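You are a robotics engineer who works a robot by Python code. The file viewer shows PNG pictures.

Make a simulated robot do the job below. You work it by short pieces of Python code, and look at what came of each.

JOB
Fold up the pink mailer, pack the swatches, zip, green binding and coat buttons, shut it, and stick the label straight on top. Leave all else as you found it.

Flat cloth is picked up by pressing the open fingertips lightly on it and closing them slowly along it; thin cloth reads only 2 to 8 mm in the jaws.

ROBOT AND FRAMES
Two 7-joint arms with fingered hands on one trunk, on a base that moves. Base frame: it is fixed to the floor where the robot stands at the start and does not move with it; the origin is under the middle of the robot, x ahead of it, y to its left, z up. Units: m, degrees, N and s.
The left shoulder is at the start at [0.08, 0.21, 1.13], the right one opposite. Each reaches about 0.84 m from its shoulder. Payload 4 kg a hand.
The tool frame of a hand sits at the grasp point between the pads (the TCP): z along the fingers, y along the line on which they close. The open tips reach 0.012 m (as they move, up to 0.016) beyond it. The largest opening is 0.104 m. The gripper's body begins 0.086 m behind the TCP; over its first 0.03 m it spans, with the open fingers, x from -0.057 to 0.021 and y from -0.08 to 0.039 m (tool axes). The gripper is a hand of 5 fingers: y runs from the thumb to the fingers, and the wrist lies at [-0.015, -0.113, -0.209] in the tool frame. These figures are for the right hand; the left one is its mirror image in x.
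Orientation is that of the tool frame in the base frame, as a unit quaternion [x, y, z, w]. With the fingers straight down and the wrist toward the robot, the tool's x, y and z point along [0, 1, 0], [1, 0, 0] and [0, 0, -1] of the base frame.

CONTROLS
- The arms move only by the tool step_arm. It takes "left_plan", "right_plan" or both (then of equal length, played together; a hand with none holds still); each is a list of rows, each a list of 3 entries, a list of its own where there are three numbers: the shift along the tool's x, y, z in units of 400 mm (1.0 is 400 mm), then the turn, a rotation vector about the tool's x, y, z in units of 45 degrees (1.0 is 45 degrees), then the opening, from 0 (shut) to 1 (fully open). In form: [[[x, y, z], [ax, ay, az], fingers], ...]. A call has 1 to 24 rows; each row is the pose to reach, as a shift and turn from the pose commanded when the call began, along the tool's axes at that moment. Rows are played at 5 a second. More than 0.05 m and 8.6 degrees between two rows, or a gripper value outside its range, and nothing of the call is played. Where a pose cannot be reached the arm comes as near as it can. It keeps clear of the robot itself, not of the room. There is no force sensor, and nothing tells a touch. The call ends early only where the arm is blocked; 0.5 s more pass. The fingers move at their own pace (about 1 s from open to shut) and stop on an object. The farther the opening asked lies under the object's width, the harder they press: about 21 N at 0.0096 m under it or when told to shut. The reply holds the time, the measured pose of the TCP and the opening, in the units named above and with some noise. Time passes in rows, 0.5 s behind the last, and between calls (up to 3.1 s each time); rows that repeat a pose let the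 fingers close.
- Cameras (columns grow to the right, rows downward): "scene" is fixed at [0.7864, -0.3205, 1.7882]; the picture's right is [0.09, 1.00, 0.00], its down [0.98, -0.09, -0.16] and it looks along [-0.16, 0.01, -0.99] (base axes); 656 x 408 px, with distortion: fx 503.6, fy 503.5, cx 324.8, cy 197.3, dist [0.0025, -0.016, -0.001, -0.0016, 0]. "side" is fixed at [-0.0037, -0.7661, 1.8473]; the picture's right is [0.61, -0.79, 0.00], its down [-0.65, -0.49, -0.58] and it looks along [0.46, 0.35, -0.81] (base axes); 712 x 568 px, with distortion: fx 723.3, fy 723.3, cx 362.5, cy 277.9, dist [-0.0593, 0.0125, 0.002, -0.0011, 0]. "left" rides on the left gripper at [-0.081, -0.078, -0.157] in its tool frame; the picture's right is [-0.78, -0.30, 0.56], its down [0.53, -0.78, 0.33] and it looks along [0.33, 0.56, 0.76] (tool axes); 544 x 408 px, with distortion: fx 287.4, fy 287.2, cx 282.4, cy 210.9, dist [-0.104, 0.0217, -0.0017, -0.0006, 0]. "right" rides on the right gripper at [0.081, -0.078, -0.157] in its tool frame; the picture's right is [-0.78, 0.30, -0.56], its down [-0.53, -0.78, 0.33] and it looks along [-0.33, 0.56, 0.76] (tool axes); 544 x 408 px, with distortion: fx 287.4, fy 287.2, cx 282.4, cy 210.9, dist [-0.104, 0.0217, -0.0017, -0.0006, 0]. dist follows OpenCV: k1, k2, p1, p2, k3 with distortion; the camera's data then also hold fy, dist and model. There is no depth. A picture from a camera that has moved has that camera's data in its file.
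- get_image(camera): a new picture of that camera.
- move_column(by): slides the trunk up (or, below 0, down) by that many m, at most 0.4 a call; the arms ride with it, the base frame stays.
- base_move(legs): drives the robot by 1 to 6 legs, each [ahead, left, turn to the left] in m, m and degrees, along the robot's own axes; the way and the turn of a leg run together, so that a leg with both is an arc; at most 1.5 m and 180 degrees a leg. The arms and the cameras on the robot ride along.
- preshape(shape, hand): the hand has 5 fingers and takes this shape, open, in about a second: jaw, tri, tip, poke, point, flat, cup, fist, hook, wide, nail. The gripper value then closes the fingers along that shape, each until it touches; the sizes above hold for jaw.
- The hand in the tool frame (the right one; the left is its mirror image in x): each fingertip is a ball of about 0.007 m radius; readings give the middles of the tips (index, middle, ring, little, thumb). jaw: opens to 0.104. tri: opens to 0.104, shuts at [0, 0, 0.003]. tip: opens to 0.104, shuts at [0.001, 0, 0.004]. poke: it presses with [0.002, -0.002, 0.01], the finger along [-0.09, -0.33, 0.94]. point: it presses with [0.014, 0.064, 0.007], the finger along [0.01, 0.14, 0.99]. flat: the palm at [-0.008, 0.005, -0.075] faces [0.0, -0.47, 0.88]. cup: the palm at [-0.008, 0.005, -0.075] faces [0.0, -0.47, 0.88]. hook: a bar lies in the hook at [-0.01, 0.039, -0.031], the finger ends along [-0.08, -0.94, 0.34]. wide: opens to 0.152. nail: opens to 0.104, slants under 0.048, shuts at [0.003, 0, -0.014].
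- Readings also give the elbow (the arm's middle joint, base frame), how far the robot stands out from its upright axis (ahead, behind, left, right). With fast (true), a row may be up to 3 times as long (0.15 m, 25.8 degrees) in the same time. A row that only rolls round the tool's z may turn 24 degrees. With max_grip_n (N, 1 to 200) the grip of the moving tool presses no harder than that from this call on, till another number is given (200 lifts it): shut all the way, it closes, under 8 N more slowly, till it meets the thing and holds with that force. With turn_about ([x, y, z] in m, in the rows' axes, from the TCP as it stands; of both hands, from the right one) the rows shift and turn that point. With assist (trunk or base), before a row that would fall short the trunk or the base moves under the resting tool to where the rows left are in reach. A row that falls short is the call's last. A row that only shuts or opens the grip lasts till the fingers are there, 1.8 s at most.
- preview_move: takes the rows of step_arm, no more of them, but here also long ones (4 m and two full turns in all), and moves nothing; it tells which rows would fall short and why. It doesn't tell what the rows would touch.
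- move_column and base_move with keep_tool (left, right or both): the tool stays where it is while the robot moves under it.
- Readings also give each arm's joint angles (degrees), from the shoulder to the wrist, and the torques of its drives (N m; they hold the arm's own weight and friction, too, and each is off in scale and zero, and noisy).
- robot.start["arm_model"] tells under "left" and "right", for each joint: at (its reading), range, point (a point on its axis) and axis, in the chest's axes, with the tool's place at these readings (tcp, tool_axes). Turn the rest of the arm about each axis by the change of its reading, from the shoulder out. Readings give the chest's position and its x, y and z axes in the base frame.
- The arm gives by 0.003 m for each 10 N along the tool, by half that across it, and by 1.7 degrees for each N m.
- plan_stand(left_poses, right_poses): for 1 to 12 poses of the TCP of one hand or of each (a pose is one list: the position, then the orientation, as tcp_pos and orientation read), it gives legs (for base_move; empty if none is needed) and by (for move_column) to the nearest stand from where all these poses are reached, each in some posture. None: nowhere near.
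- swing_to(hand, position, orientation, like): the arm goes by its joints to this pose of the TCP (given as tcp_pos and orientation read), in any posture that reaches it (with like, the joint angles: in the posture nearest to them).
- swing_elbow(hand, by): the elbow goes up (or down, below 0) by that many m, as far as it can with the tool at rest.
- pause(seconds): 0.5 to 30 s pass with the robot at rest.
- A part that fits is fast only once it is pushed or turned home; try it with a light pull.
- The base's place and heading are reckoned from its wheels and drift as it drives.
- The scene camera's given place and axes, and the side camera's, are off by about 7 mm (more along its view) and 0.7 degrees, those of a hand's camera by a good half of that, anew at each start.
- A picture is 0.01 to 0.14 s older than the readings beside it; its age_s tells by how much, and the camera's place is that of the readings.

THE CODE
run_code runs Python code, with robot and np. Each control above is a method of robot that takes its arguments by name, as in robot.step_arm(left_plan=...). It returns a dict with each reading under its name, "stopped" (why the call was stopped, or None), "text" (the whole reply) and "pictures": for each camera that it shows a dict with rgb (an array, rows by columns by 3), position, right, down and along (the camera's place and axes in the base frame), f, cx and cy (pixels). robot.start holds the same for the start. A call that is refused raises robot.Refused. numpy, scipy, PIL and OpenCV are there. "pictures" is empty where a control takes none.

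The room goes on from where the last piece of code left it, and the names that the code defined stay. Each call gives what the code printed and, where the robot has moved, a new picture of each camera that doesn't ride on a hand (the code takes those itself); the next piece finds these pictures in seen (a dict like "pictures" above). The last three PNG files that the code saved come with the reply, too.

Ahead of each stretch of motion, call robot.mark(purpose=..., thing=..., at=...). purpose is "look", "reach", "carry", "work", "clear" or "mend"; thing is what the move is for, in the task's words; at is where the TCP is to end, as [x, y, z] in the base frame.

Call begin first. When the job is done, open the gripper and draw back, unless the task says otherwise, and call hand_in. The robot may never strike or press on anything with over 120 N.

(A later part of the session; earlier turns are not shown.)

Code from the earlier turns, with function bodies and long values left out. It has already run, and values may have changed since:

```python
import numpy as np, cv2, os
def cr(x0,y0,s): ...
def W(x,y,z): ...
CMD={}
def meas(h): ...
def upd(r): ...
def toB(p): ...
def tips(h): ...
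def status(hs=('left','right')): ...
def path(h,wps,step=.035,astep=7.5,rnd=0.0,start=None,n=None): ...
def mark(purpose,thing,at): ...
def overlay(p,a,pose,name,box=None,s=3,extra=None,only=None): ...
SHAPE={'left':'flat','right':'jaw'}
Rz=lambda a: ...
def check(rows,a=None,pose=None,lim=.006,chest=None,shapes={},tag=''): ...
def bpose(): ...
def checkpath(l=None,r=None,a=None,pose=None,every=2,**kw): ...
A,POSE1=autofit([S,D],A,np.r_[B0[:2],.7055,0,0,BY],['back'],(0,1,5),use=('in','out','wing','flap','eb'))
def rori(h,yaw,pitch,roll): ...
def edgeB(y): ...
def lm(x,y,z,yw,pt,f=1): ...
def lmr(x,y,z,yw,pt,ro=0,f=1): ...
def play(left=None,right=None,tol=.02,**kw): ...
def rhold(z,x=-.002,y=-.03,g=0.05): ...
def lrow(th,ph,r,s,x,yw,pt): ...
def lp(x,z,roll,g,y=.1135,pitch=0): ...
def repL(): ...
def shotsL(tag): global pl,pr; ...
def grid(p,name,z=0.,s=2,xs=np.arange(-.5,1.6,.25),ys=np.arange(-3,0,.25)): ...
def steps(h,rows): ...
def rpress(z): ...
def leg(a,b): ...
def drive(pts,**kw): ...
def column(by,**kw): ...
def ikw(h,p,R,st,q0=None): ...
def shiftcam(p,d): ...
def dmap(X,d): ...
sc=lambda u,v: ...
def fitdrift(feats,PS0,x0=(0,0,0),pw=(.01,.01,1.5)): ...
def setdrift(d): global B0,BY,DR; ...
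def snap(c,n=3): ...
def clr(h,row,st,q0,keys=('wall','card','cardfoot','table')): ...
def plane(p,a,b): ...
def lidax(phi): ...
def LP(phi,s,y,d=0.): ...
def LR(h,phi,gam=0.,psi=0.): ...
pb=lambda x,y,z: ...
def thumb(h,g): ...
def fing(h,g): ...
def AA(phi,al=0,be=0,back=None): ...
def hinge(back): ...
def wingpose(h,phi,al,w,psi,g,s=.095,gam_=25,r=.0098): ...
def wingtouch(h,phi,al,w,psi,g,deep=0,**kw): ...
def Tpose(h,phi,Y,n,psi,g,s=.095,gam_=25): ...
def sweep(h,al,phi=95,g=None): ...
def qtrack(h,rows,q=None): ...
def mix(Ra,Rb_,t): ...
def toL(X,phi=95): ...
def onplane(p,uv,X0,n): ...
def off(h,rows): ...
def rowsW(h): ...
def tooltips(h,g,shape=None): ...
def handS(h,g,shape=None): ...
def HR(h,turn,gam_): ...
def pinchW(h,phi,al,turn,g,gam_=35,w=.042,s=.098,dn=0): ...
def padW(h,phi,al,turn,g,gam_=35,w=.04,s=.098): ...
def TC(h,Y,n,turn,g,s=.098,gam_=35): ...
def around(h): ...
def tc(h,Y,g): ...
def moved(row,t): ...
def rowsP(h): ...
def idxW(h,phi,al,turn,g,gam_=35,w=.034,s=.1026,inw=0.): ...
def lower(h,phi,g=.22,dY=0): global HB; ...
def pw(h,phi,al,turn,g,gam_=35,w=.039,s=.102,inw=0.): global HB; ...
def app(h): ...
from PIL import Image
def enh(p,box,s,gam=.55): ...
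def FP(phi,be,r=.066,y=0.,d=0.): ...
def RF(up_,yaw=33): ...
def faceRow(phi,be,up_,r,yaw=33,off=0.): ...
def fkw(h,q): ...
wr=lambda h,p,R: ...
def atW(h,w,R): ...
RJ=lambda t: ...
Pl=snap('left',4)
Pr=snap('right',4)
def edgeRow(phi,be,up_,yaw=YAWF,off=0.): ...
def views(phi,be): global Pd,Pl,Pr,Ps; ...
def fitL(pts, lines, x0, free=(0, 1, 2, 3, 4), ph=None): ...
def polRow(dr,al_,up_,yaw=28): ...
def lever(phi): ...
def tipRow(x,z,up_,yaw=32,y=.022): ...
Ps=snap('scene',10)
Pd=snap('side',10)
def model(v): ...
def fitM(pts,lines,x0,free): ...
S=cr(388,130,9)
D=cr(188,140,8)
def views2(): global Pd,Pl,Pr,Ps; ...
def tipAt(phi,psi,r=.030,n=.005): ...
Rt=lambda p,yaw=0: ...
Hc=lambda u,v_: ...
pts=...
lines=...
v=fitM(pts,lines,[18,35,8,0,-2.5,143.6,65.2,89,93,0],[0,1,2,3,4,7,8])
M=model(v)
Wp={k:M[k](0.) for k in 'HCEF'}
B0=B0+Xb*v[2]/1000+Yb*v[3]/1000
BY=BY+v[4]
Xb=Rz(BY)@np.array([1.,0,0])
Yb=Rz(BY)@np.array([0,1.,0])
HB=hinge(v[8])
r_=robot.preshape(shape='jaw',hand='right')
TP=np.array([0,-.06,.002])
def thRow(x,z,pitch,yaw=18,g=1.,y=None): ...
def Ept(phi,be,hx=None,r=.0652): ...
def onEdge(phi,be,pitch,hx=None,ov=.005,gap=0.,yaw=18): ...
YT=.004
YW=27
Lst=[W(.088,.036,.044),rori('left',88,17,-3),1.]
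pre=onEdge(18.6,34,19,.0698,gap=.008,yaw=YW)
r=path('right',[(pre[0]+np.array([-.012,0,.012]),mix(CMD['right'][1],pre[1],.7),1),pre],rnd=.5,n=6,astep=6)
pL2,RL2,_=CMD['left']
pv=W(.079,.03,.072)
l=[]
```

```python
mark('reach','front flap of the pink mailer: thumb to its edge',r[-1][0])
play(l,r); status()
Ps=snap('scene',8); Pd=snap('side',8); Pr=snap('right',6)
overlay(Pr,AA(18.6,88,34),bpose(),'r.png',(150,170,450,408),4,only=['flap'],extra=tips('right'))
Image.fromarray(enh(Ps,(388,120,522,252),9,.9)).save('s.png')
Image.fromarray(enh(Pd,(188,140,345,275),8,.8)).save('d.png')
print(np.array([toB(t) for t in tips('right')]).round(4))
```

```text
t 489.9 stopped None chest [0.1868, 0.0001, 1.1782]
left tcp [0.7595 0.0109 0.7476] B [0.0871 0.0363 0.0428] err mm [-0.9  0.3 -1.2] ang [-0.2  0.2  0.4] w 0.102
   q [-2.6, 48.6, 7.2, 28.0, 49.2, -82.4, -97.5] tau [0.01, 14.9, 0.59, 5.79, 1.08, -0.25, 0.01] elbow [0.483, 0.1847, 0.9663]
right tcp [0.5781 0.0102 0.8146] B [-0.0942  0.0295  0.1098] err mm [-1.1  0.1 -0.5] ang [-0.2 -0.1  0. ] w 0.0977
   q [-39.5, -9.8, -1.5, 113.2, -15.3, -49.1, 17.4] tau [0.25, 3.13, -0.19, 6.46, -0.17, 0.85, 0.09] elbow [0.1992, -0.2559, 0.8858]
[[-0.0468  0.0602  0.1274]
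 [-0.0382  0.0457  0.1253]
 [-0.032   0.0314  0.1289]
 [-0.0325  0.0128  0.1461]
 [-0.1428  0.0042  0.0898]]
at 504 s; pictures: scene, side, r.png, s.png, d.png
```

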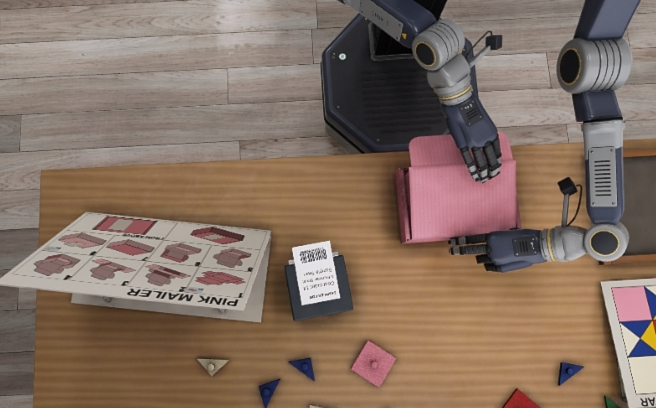

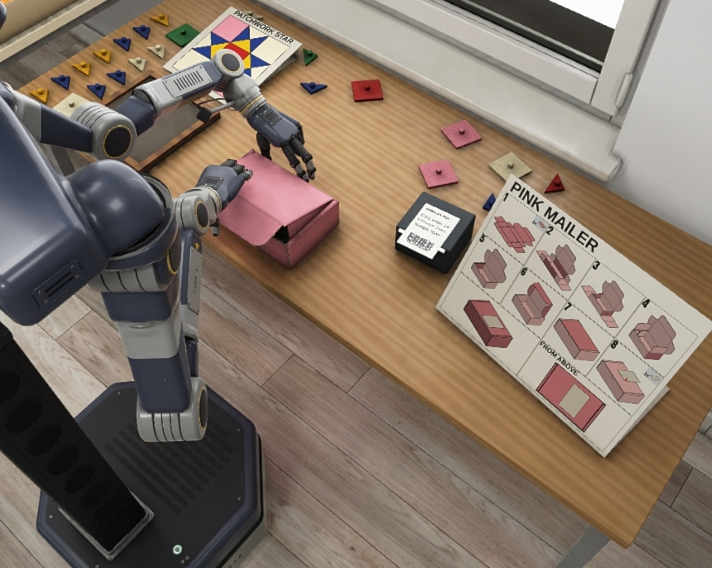

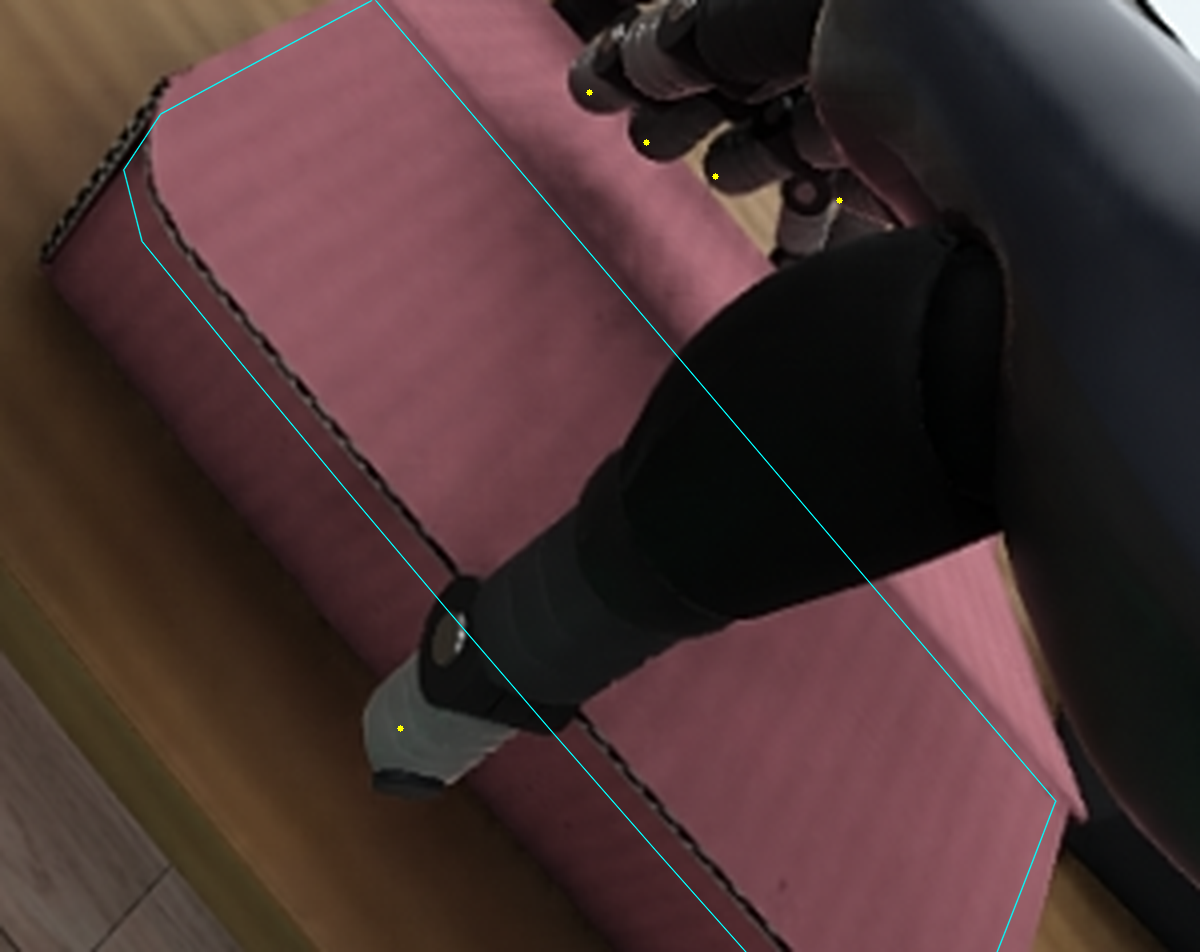

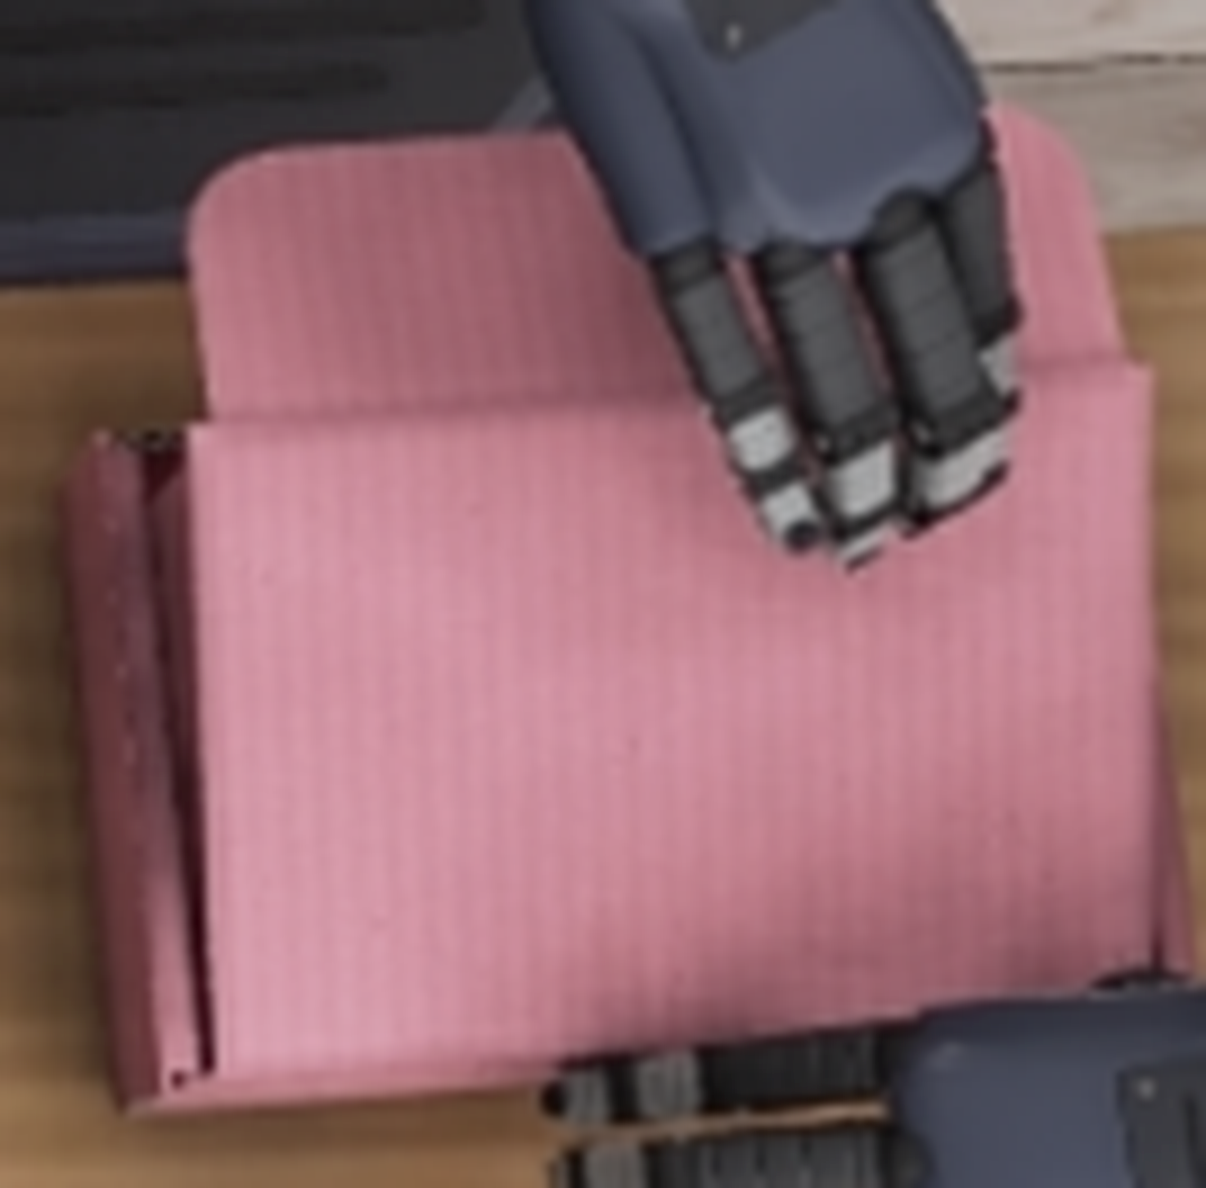

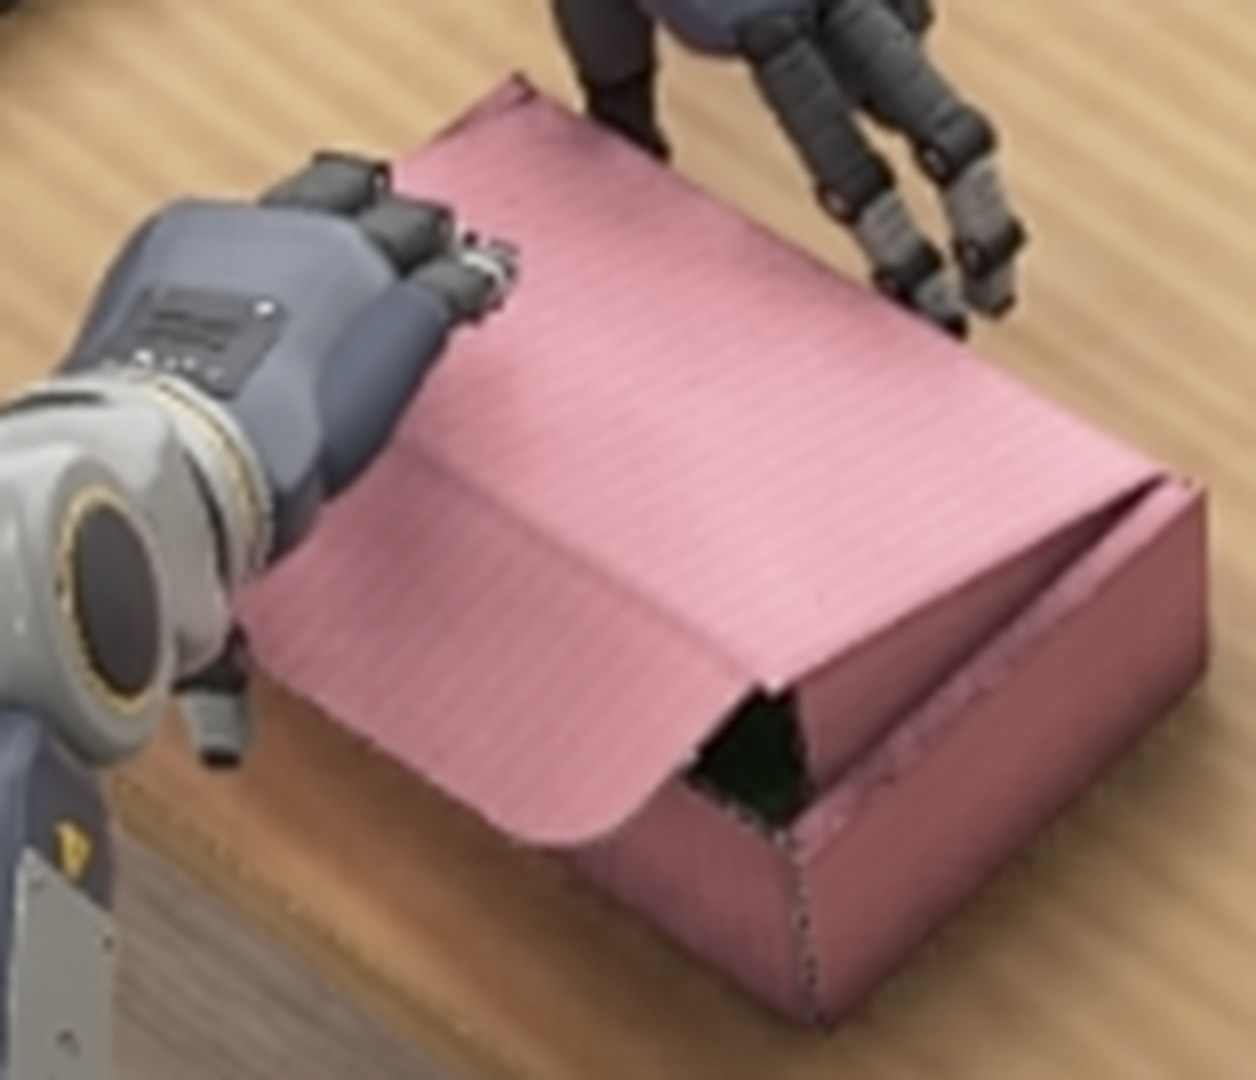

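```python
p,R=meas('right'); Rr=cr(150,170,4)
for xx in (.006,.009,.012):
    X=onplane(Pr,Rr(447,637),p+R@[xx,0,0],R[:,0]); print('IP',((X-p)@R).round(4))
X=onplane(Pr,Rr(408,735),p,R[:,0]); print('tip seen',((X-p)@R).round(4),'tip',((tips('right')[4]-p)@R).round(4))
X=onplane(Pr,Rr(410,784),p,R[:,0]); print('nail',((X-p)@R).round(4))
X=onplane(Pr,Rr(650,540),p,R[:,0]); print('mcp',((X-p)@R).round(4))
```

```text
IP [ 0.006  -0.0473 -0.0154]
IP [ 0.009  -0.0485 -0.0211]
IP [ 0.012  -0.0497 -0.0268]
tip seen [ 0.     -0.0591 -0.0024] tip [-0.0003 -0.0583  0.0011]
nail [ 0.     -0.0654 -0.0077]
mcp [-0.     -0.0332 -0.0459]
at 504 s; pictures: none, as the robot has not moved
```

```python
def onE(phi,be,pitch,hx,al_=0.,yaw=YW,ov=.0055):
    E=Ept(phi,be,hx); return thRow(E[0]-.0085+al_,E[1]-ov,pitch,yaw)
r=[onE(18.6,34,19.5,.0698,0.),onE(21,41,20,.071,.003),onE(24.5,51,21,.072,.0045),onE(28,61,21.5,.073,.005),onE(31.5,71,22,.073,.005)]
print(steps('right',r))
mark('work','front flap of the pink mailer: fold it with the thumb',r[-1][0])
play(None,r); status()
def views3(phi,be):
    global Ps,Pd,Pl,Pr
    Ps=snap('scene',8); Pd=snap('side',8); Pr=snap('right',6); Pl=snap('left',3)
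    overlay(Pr,AA(phi,88,be),bpose(),'r.png',(130,130,450,408),4,only=['flap','front'],extra=tips('right'))
    Image.fromarray(enh(Ps,(388,130,522,252),9,.9)).save('s.png')
    Image.fromarray(enh(Pd,(188,140,345,275),8,.8)).save('d.png')
    print(np.array([toB(t) for t in tips('right')]).round(4))
A['back']=92.5; views3(31.5,71)
```

```text
(np.float64(0.009), np.float64(1.0))
t 506.0 stopped None chest [0.1866, 0.0001, 1.1783]
left tcp [0.7603 0.0119 0.7489] B [0.0878 0.0373 0.0441] err mm [-0.1  1.3  0.1] ang [-0.1  0.2  0.3] w 0.1025
   q [-2.4, 49.1, 7.2, 27.1, 49.3, -82.2, -98.0] tau [-1.17, 13.47, -0.19, 4.52, 0.99, -1.5, 0.08] elbow [0.4834, 0.1861, 0.9676]
right tcp [0.6171 0.0086 0.8296] B [-0.0552  0.0292  0.1248] err mm [-0.8  0.3  1.9] ang [ 0.   0.4 -0.3] w 0.0934
   q [-37.4, -4.7, 1.8, 110.3, -9.5, -47.6, 11.1] tau [1.51, 4.54, 2.11, 5.95, -0.39, 1.42, -0.14] elbow [0.2189, -0.2391, 0.8799]
[[-0.0083  0.0591  0.1451]
 [ 0.0003  0.0447  0.1429]
 [ 0.0062  0.0302  0.1464]
 [ 0.005   0.0111  0.163 ]
 [-0.1064  0.0043  0.1008]]
at 522 s; pictures: scene, side, r.png, s.png, d.png
```

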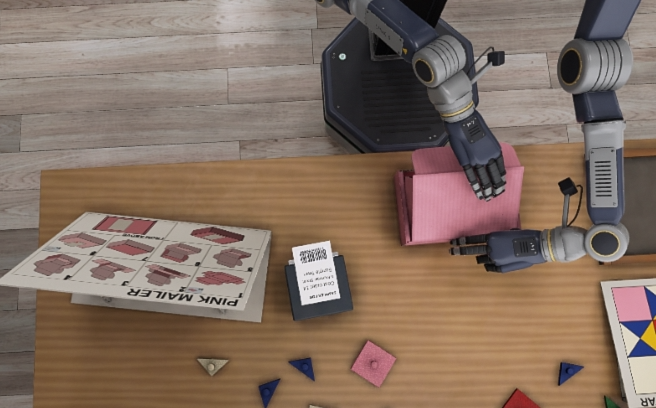

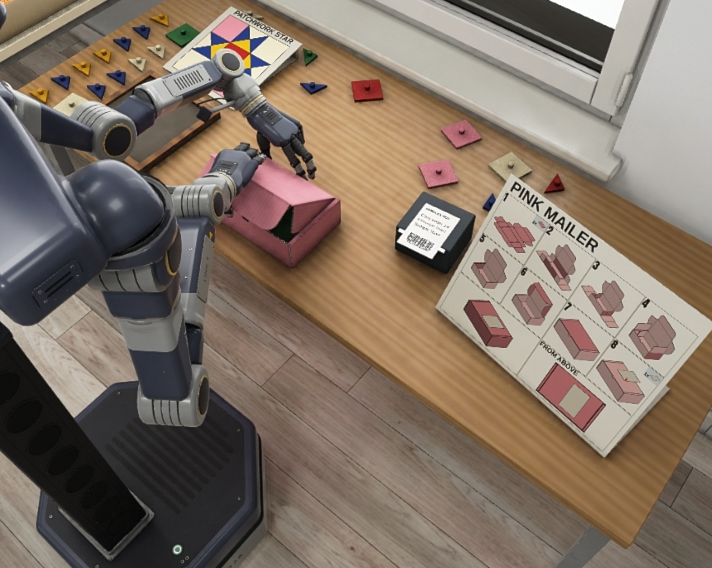

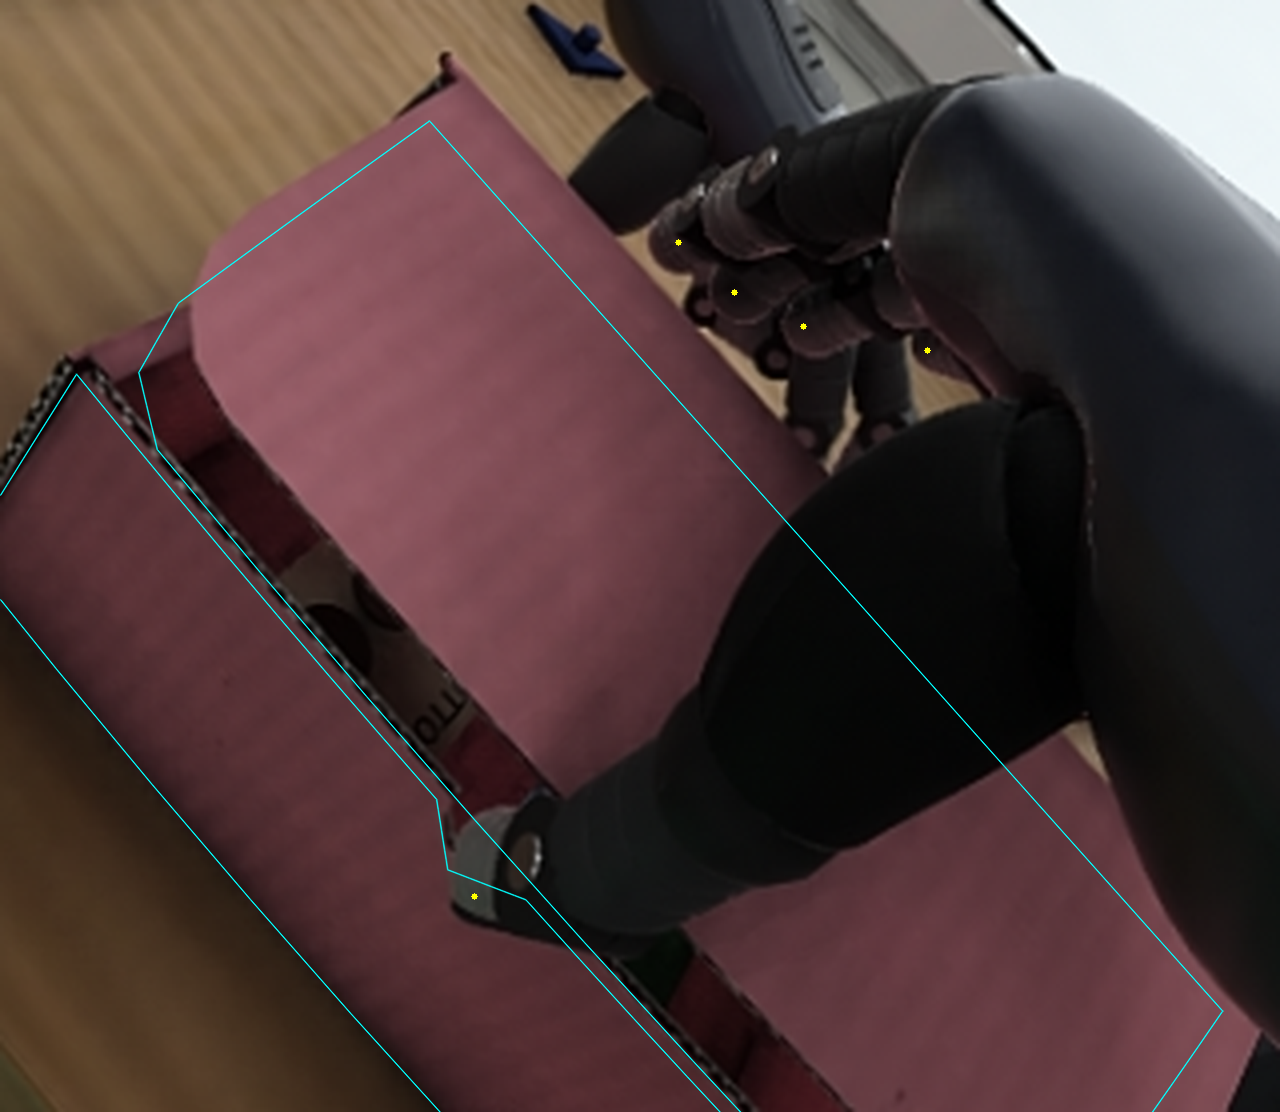

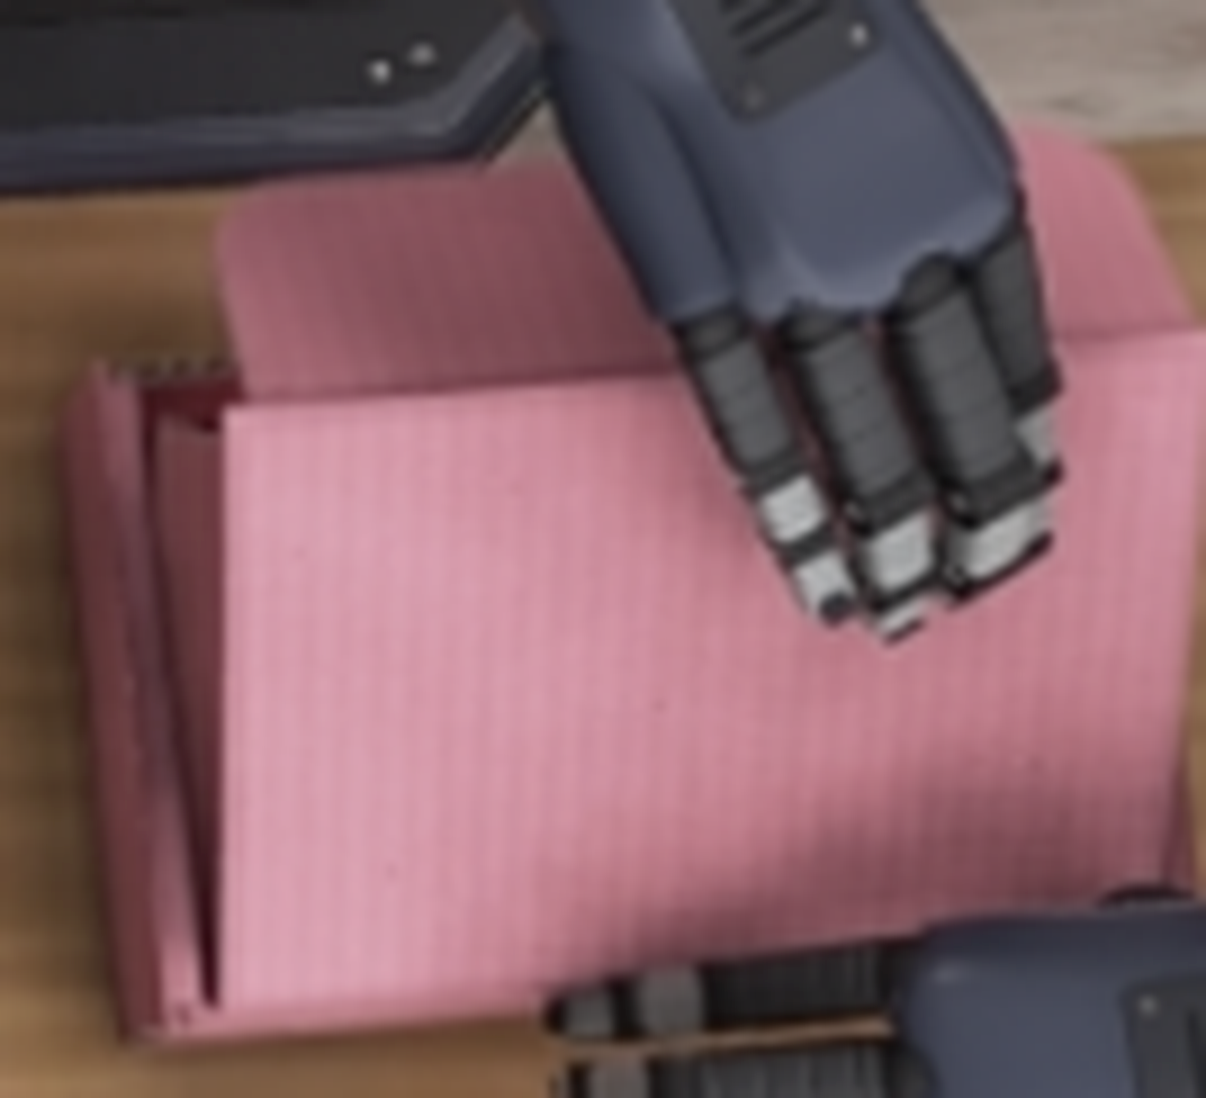

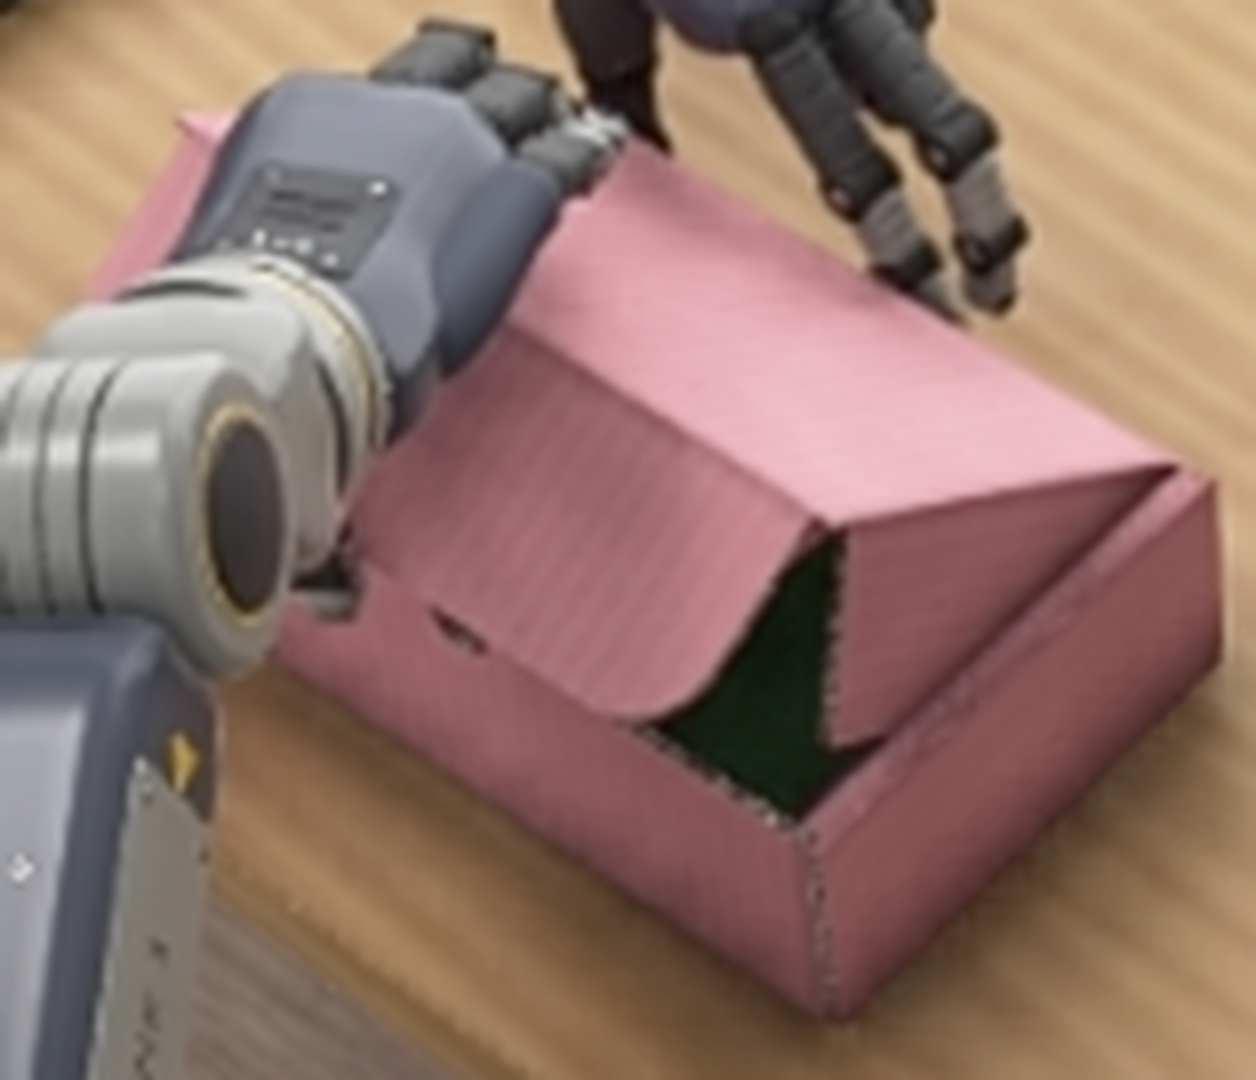

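```python
Rr=cr(130,130,4)
pts=[(Ps,S(225,408),'C',-.104),(Ps,S(219,1006),'H',-.104),(Ps,S(105,372),'F',-.1133),(Ps,S(122,1040),'bb',-.119),
(Pd,D(835,531),'C',-.104),(Pd,D(178,120),'C',.104),(Pd,D(1180,466),'H',-.104),(Pd,D(840,1022),'bf',-.117),(Pd,D(1224,655),'bb',-.117),(Pd,D(803,830),'F',-.1133),
(Pr,Rr(450,55),'C',.104),(Pr,Rr(78,362),'F',.1133)]
lines=[(Ps,S(300,400),'C'),(Ps,S(600,380),'C'),(Ps,S(1150,333),'C'),(Ps,S(320,181),'E'),(Ps,S(520,168),'E'),(Ps,S(1050,127),'E'),(Pd,D(550,348),'C'),(Pd,D(750,473),'C'),(Pd,D(470,630),'E'),(Pd,D(580,703),'E'),
(Pr,Rr(280,483),'E'),(Pr,Rr(450,678),'E'),(Pr,Rr(760,1012),'E'),(Pr,Rr(650,272),'C'),(Pr,Rr(250,562),'F')]
v=fitM(pts,lines,[36,69,3,0,0,143.6,65.2,90,93,0],[0,1,2,3,4,7,8,9])
M=model(v)
for k in 'HCEF': print(k,toB(M[k](0.)).round(4))
p,R=meas('right'); print(((tips('right')-p)@R).round(4)); print('cmd thumb',toB(CMD['right'][0]+CMD['right'][1]@TP).round(4))
```

```text
{'phi': 35.2, 'beta': 68.2, 'dx': 3.1, 'dy': 0.9, 'dyaw': 0.4, 'L': 143.6, 'Lf': 65.2, 'front': 89.8, 'back': 95.9, 'pitch': -0.7} res [ 1.5  0.2  1.1 -0.6  1.6 -0.6 -0.5  1.3 -1.1 -2.3 -0.3 -0.7 -2.1 -0.9 -0.5  0.5  0.   0.2  0.1  1.7  0.4  0.2  2.   1.4 -0.6 -0.1 -0.5 -0.   0.3  0.4 -0.5
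 -0.7 -0.2 -0.4 -0.  -0.1  1.2  0.5  0.1]
H [0.0735 0.0015 0.0701]
C [-0.0437  0.0006  0.1545]
E [-0.0996  0.0001  0.1194]
F [-0.0722  0.0003  0.069 ]
[[ 0.0057  0.0589  0.0016]
 [-0.0111  0.0592  0.004 ]
 [-0.0267  0.0594  0.0003]
 [-0.0431  0.0566 -0.0188]
 [ 0.0008 -0.0618  0.0013]]
cmd thumb [-0.1032  0.004   0.0986]
at 522 s; pictures: none, as the robot has not moved
```

```python
r=[thRow(-.1032+dx,.0986+dz,pt,YW) for dx,dz,pt in [(.009,-.0005,22),(.018,-.0015,22),(.027,-.0025,21.5),(.036,-.0035,21),(.045,-.005,21)]]
check({'right':r[-1],'left':CMD['left']},None,None,lim=0)
mark('work','front flap of the pink mailer: set its crease',r[-1][0])
play(None,r); status()
B0=B0+.003*Xb; A['back']=94; HB=np.array([.0705,0,.0705]); views3(44,112)
```

```text
hands ringTip-palm 13
t 524.1 stopped None chest [0.187, 0.0003, 1.1782]
left tcp [0.7595 0.0116 0.748 ] B [0.087  0.037  0.0432] err mm [-0.9  1.  -0.8] ang [-0.1  0.1  0.4] w 0.095
   q [-2.5, 48.8, 7.2, 27.7, 49.2, -82.2, -97.7] tau [-1.1, 13.62, 0.1, 5.24, 0.98, -1.1, 0.03] elbow [0.4817, 0.1876, 0.9664]
right tcp [0.6623 0.0074 0.823 ] B [-0.01    0.0295  0.1182] err mm [-1.   0.4  1.2] ang [-0.2 -0.1 -0.4] w 0.0898
   q [-34.6, 3.0, 4.4, 102.5, -3.8, -47.4, 3.8] tau [0.87, 5.08, 1.22, 6.35, -0.29, 1.39, -0.02] elbow [0.2515, -0.2139, 0.8805]
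[[ 0.0341  0.0596  0.1379]
 [ 0.0426  0.045   0.1358]
 [ 0.0486  0.0306  0.1394]
 [ 0.0475  0.0117  0.1562]
 [-0.0596  0.0058  0.0967]]
at 540 s; pictures: scene, side, r.png, s.png, d.png
```

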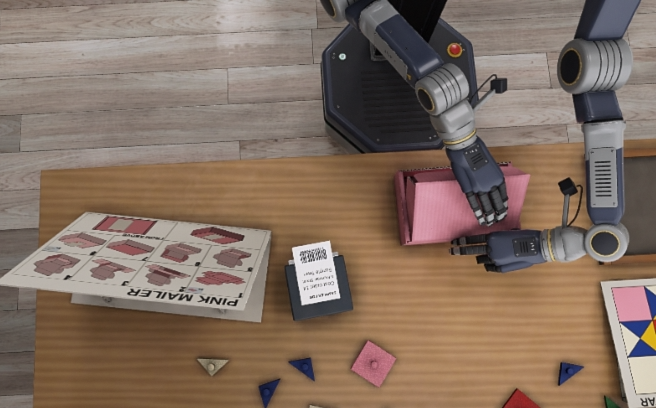

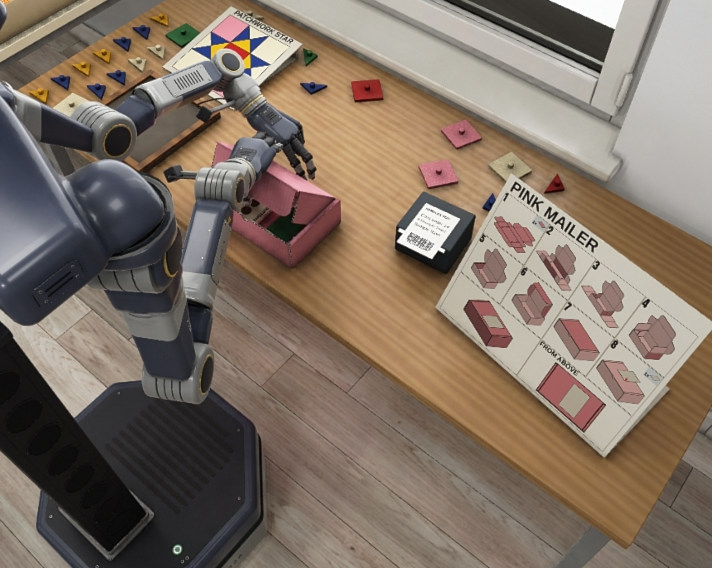

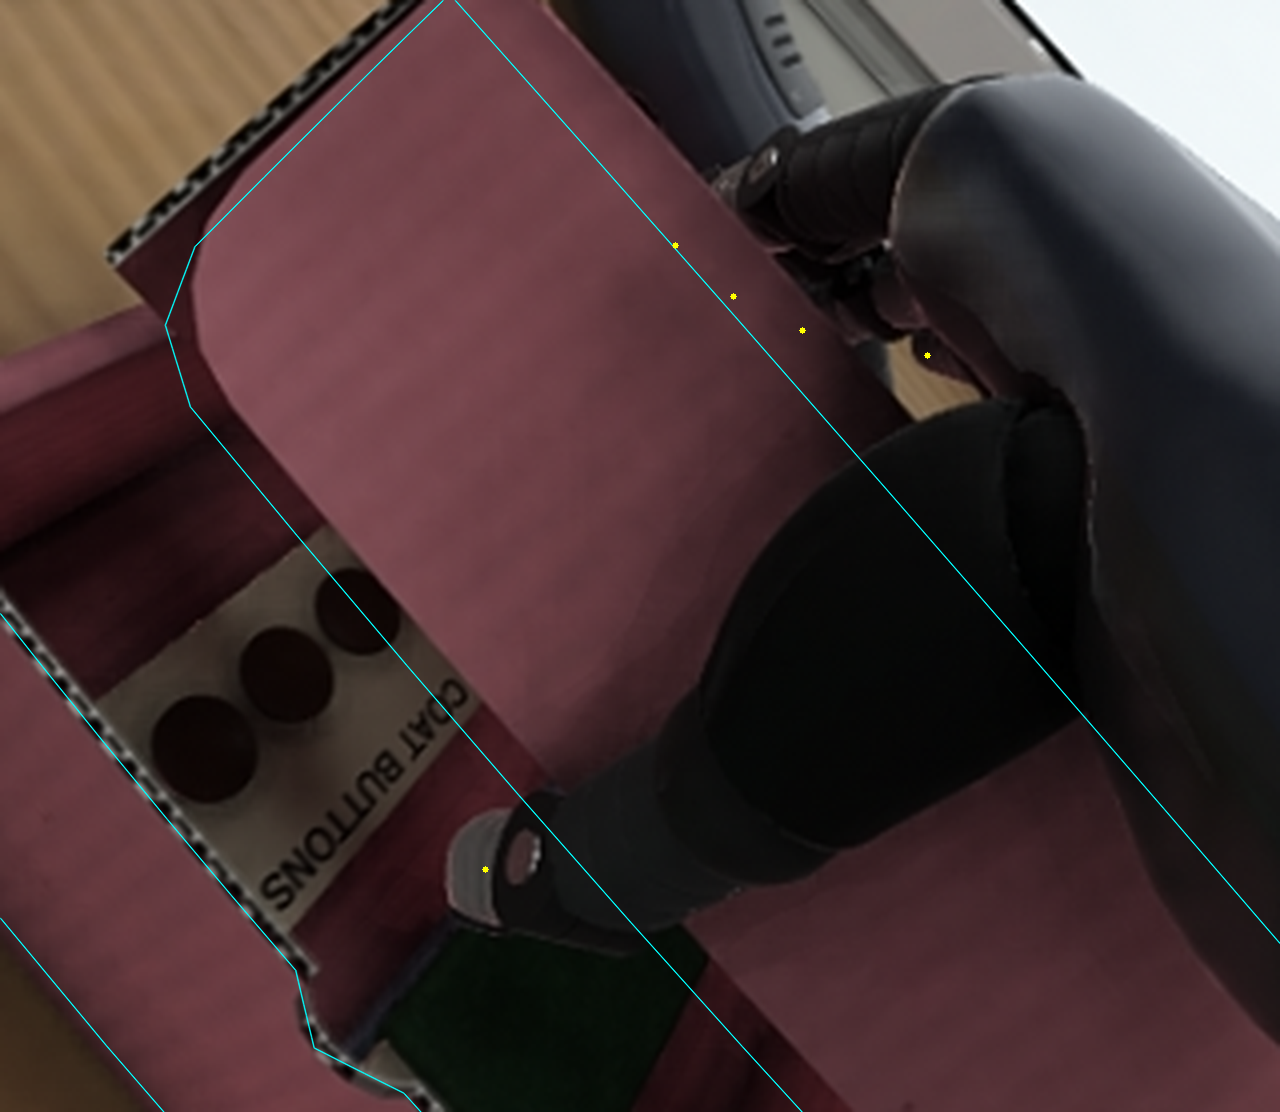

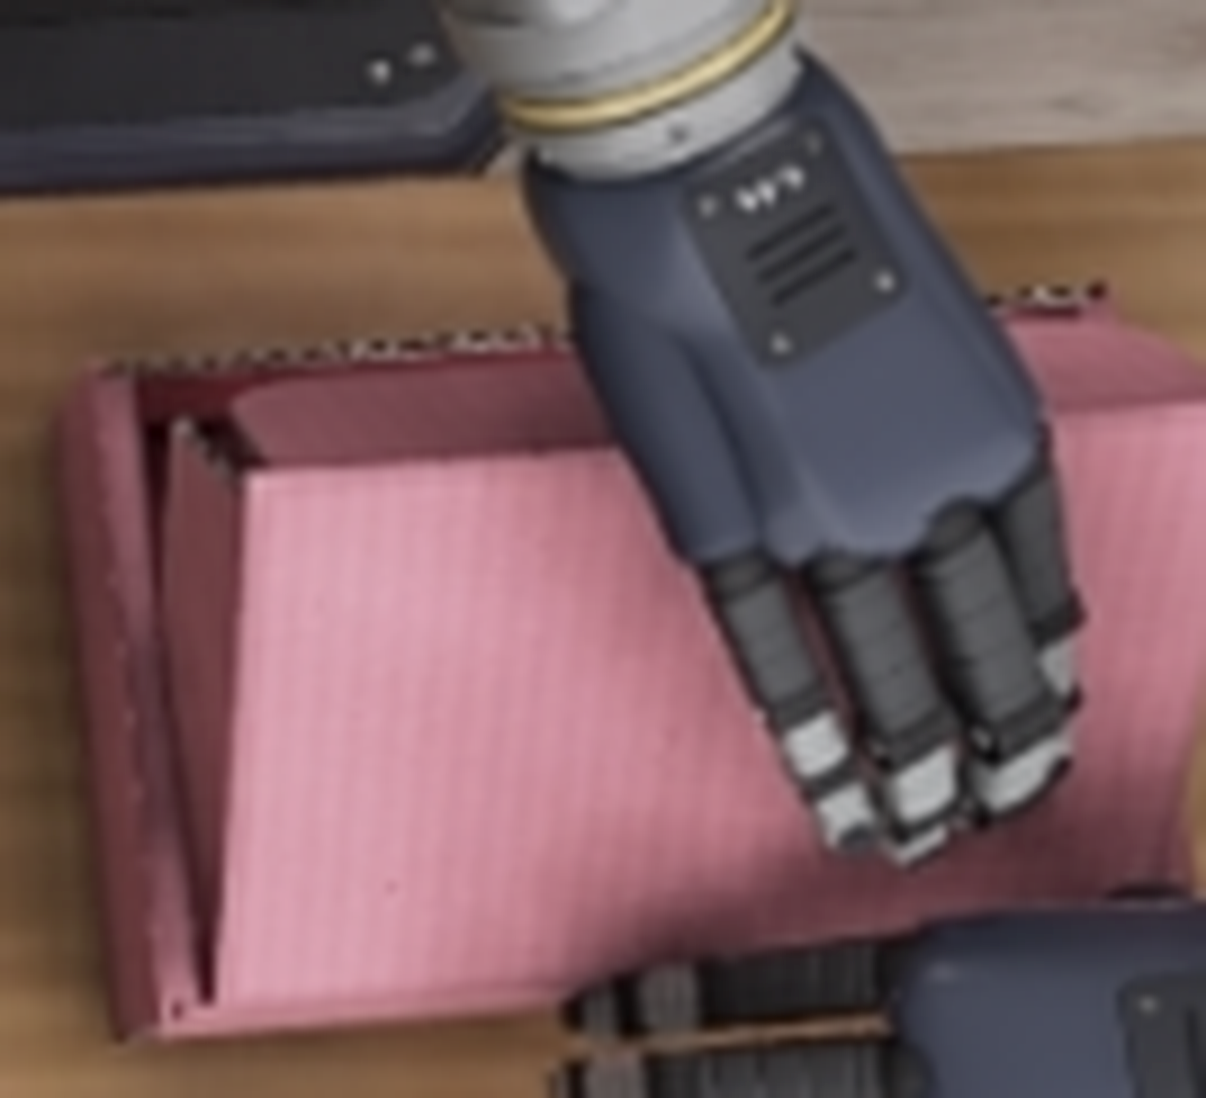

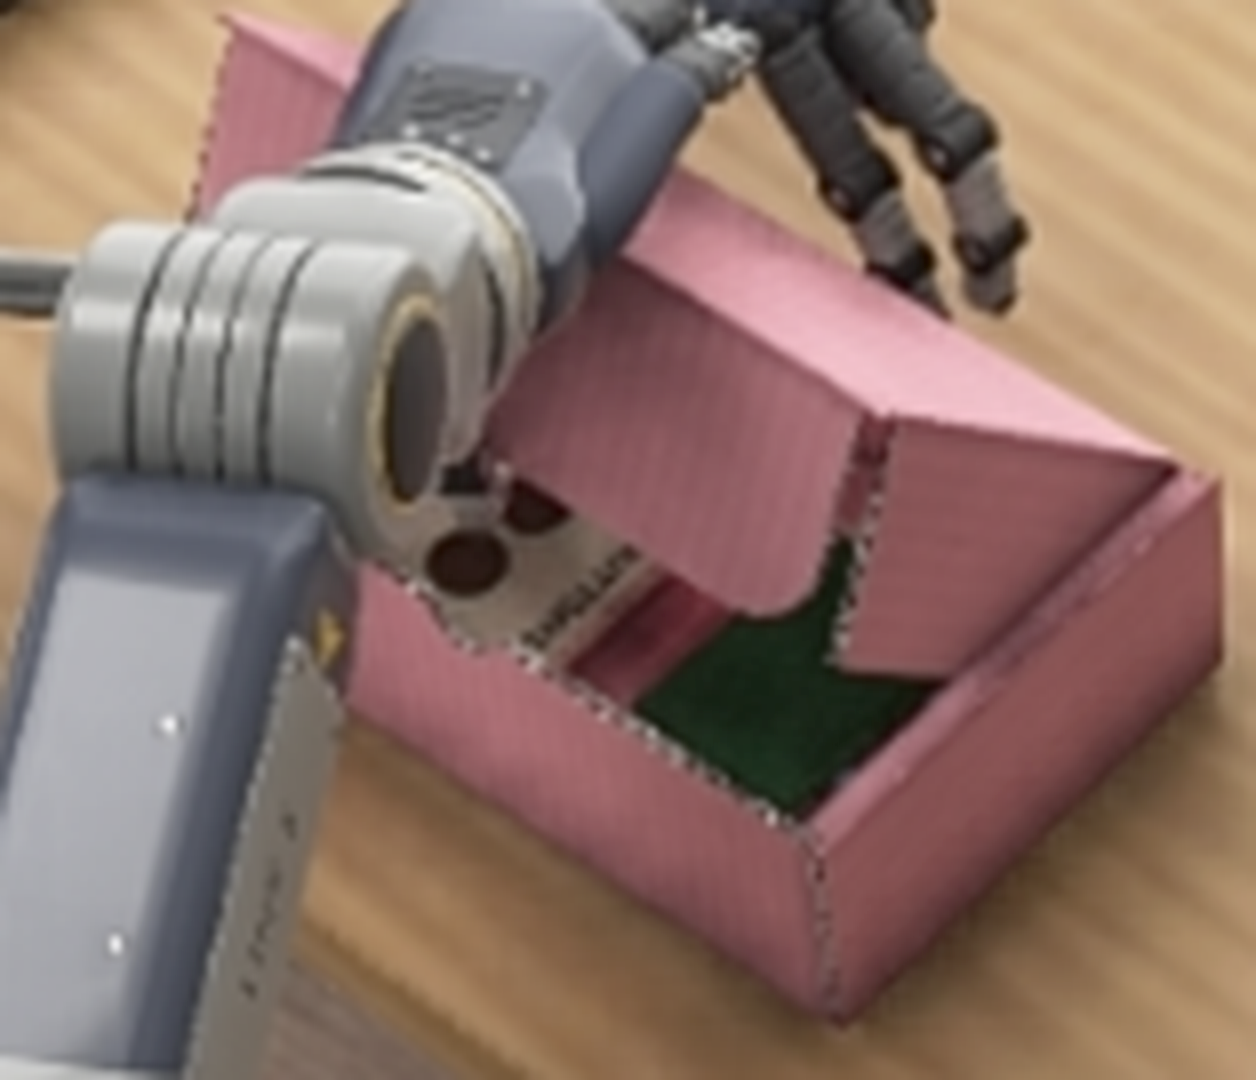

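```python
pts=[(Ps,S(248,474),'C',-.104),(Ps,S(215,1003),'H',-.104),(Ps,S(105,370),'F',-.1133),(Ps,S(1108,290),'F',.1133),(Ps,S(120,1040),'bb',-.119),
(Pd,D(888,415),'C',-.104),(Pd,D(220,15),'C',.104),(Pd,D(1178,466),'H',-.104),(Pd,D(840,1024),'bf',-.117),(Pd,D(1224,658),'bb',-.117),(Pd,D(803,830),'F',-.1133)]
lines=[(Ps,S(300,468),'C'),(Ps,S(600,449),'C'),(Ps,S(1150,408),'C'),(Ps,S(320,376),'E'),(Ps,S(540,358),'E'),(Ps,S(1050,316),'E'),(Pd,D(650,275),'C'),(Pd,D(800,366),'C'),(Pd,D(560,502),'E'),(Pd,D(700,590),'E'),
(Pr,Rr(300,495),'E'),(Pr,Rr(450,668),'E'),(Pr,Rr(780,1032),'E'),(Pr,Rr(650,115),'C'),(Pr,Rr(150,775),'F')]
v=fitM(pts,lines,[46,110,0,0,0,143.6,65.2,90,94,0],[0,1,2,3,4,7,8])
M=model(v)
for k in 'HCEF': print(k,toB(M[k](0.)).round(4))
p,R=meas('right')
for nm,uv in (('g1',(261.8,329.3)),('g.26',(275,295))):
    X=onplane(Pr,uv,p+R@[.009,0,0],R[:,0]); print(nm,((X-p)@R).round(4))
```

```text
{'phi': 47.3, 'beta': 109.6, 'dx': -0.7, 'dy': -1.5, 'dyaw': 0.2, 'L': 143.6, 'Lf': 65.2, 'front': 92.8, 'back': 95.0, 'pitch': 0.0} res [ 0.9 -0.   0.3 -0.6  0.6  0.4 -1.4  1.  -1.5  0.7 -1.2 -1.6  0.3 -1.2 -1.  -0.6 -0.2  1.2  0.6  0.2  1.4  1.8 -0.3  0.2  0.3  0.3  0.1 -0.2 -1.2 -1.2 -0.4
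 -0.4 -0.6 -0.1  1.2  1.6  0.4]
H [ 0.0702 -0.0013  0.0717]
C [-0.0284 -0.0016  0.1776]
E [-0.0598 -0.0017  0.1192]
F [-0.0734 -0.0018  0.0689]
g1 [ 0.009  -0.0497 -0.0215]
g.26 [ 0.009  -0.0309 -0.0229]
at 540 s; pictures: none, as the robot has not moved
```

```python
spec=[(-.074,.103,20,27,1),(-.088,.117,18,26,1),(-.099,.133,16,25,1),(-.109,.150,13,23,1),(-.111,.172,10,21,.9),(-.103,.191,7,19,.75),(-.086,.197,4,17,.6),(-.068,.192,2,15,.6)]
r=[thRow(x,z,pt,yw,g) for x,z,pt,yw,g in spec]
print(steps('right',r),qtrack('right',r))
for x in r[3:]: check({'right':x,'left':CMD['left']},AA(47.3,88,55),bpose(),lim=.012) if 0 else check({'right':x},AA(47.3,88,55),bpose(),lim=.015)
mark('reach','front flap of the pink mailer: thumb onto its face',r[-1][0])
play(None,r); status()
views3(47,56)
```

```text
(np.float64(0.02), np.float64(3.6)) [[-35, 3, 4, 105, -4, -51, 4], [-36, 3, 3, 108, -6, -57, 7], [-37, 4, 3, 111, -8, -63, 9], [-38, 7, 2, 113, -10, -72, 11], [-38, 12, 2, 115, -11, -81, 12], [-38, 17, 2, 114, -12, -88, 12], [-37, 21, 3, 111, -12, -92, 12], [-36, 24, 4, 106, -12, -92, 12]]
 r/lid:indexTip+5,index+7,middleTip+10 | r/flap:index+8,thumb+9,indexTip+13
 r/lid:indexTip+9,middleTip+13 | r/flap:indexTip+9,thumbTip+10,middleTip+14
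 
 
 r/flap:thumbTip+11
t 543.1 stopped None chest [0.1868, 0.0003, 1.1804]
left tcp [0.7599 0.0101 0.7483] B [0.0845 0.0355 0.0435] err mm [-0.5 -0.5 -0.5] ang [-0.2  0.   0.2] w 0.0975
   q [-2.5, 48.8, 7.1, 27.8, 49.2, -82.5, -97.8] tau [-0.2, 14.62, 0.56, 6.05, 1.08, -0.34, 0.05] elbow [0.4817, 0.1876, 0.9664]
right tcp [ 0.6441 -0.0085  0.901 ] B [-0.0306  0.013   0.1962] err mm [-0.4 -1.1  0.4] ang [-0.   0.4 -0.2] w 0.0625
   q [-35.9, 23.7, 3.2, 106.8, -12.0, -92.8, 12.5] tau [-0.43, 6.74, -0.48, 5.24, -0.12, 0.68, 0.03] elbow [0.3397, -0.1573, 0.8968]
[[ 0.0035  0.0293  0.1931]
 [ 0.0106  0.0124  0.1927]
 [ 0.0138 -0.0042  0.1968]
 [ 0.02   -0.0185  0.2095]
 [-0.0669  0.0034  0.192 ]]
at 559 s; pictures: scene, side, r.png, s.png, d.png
```

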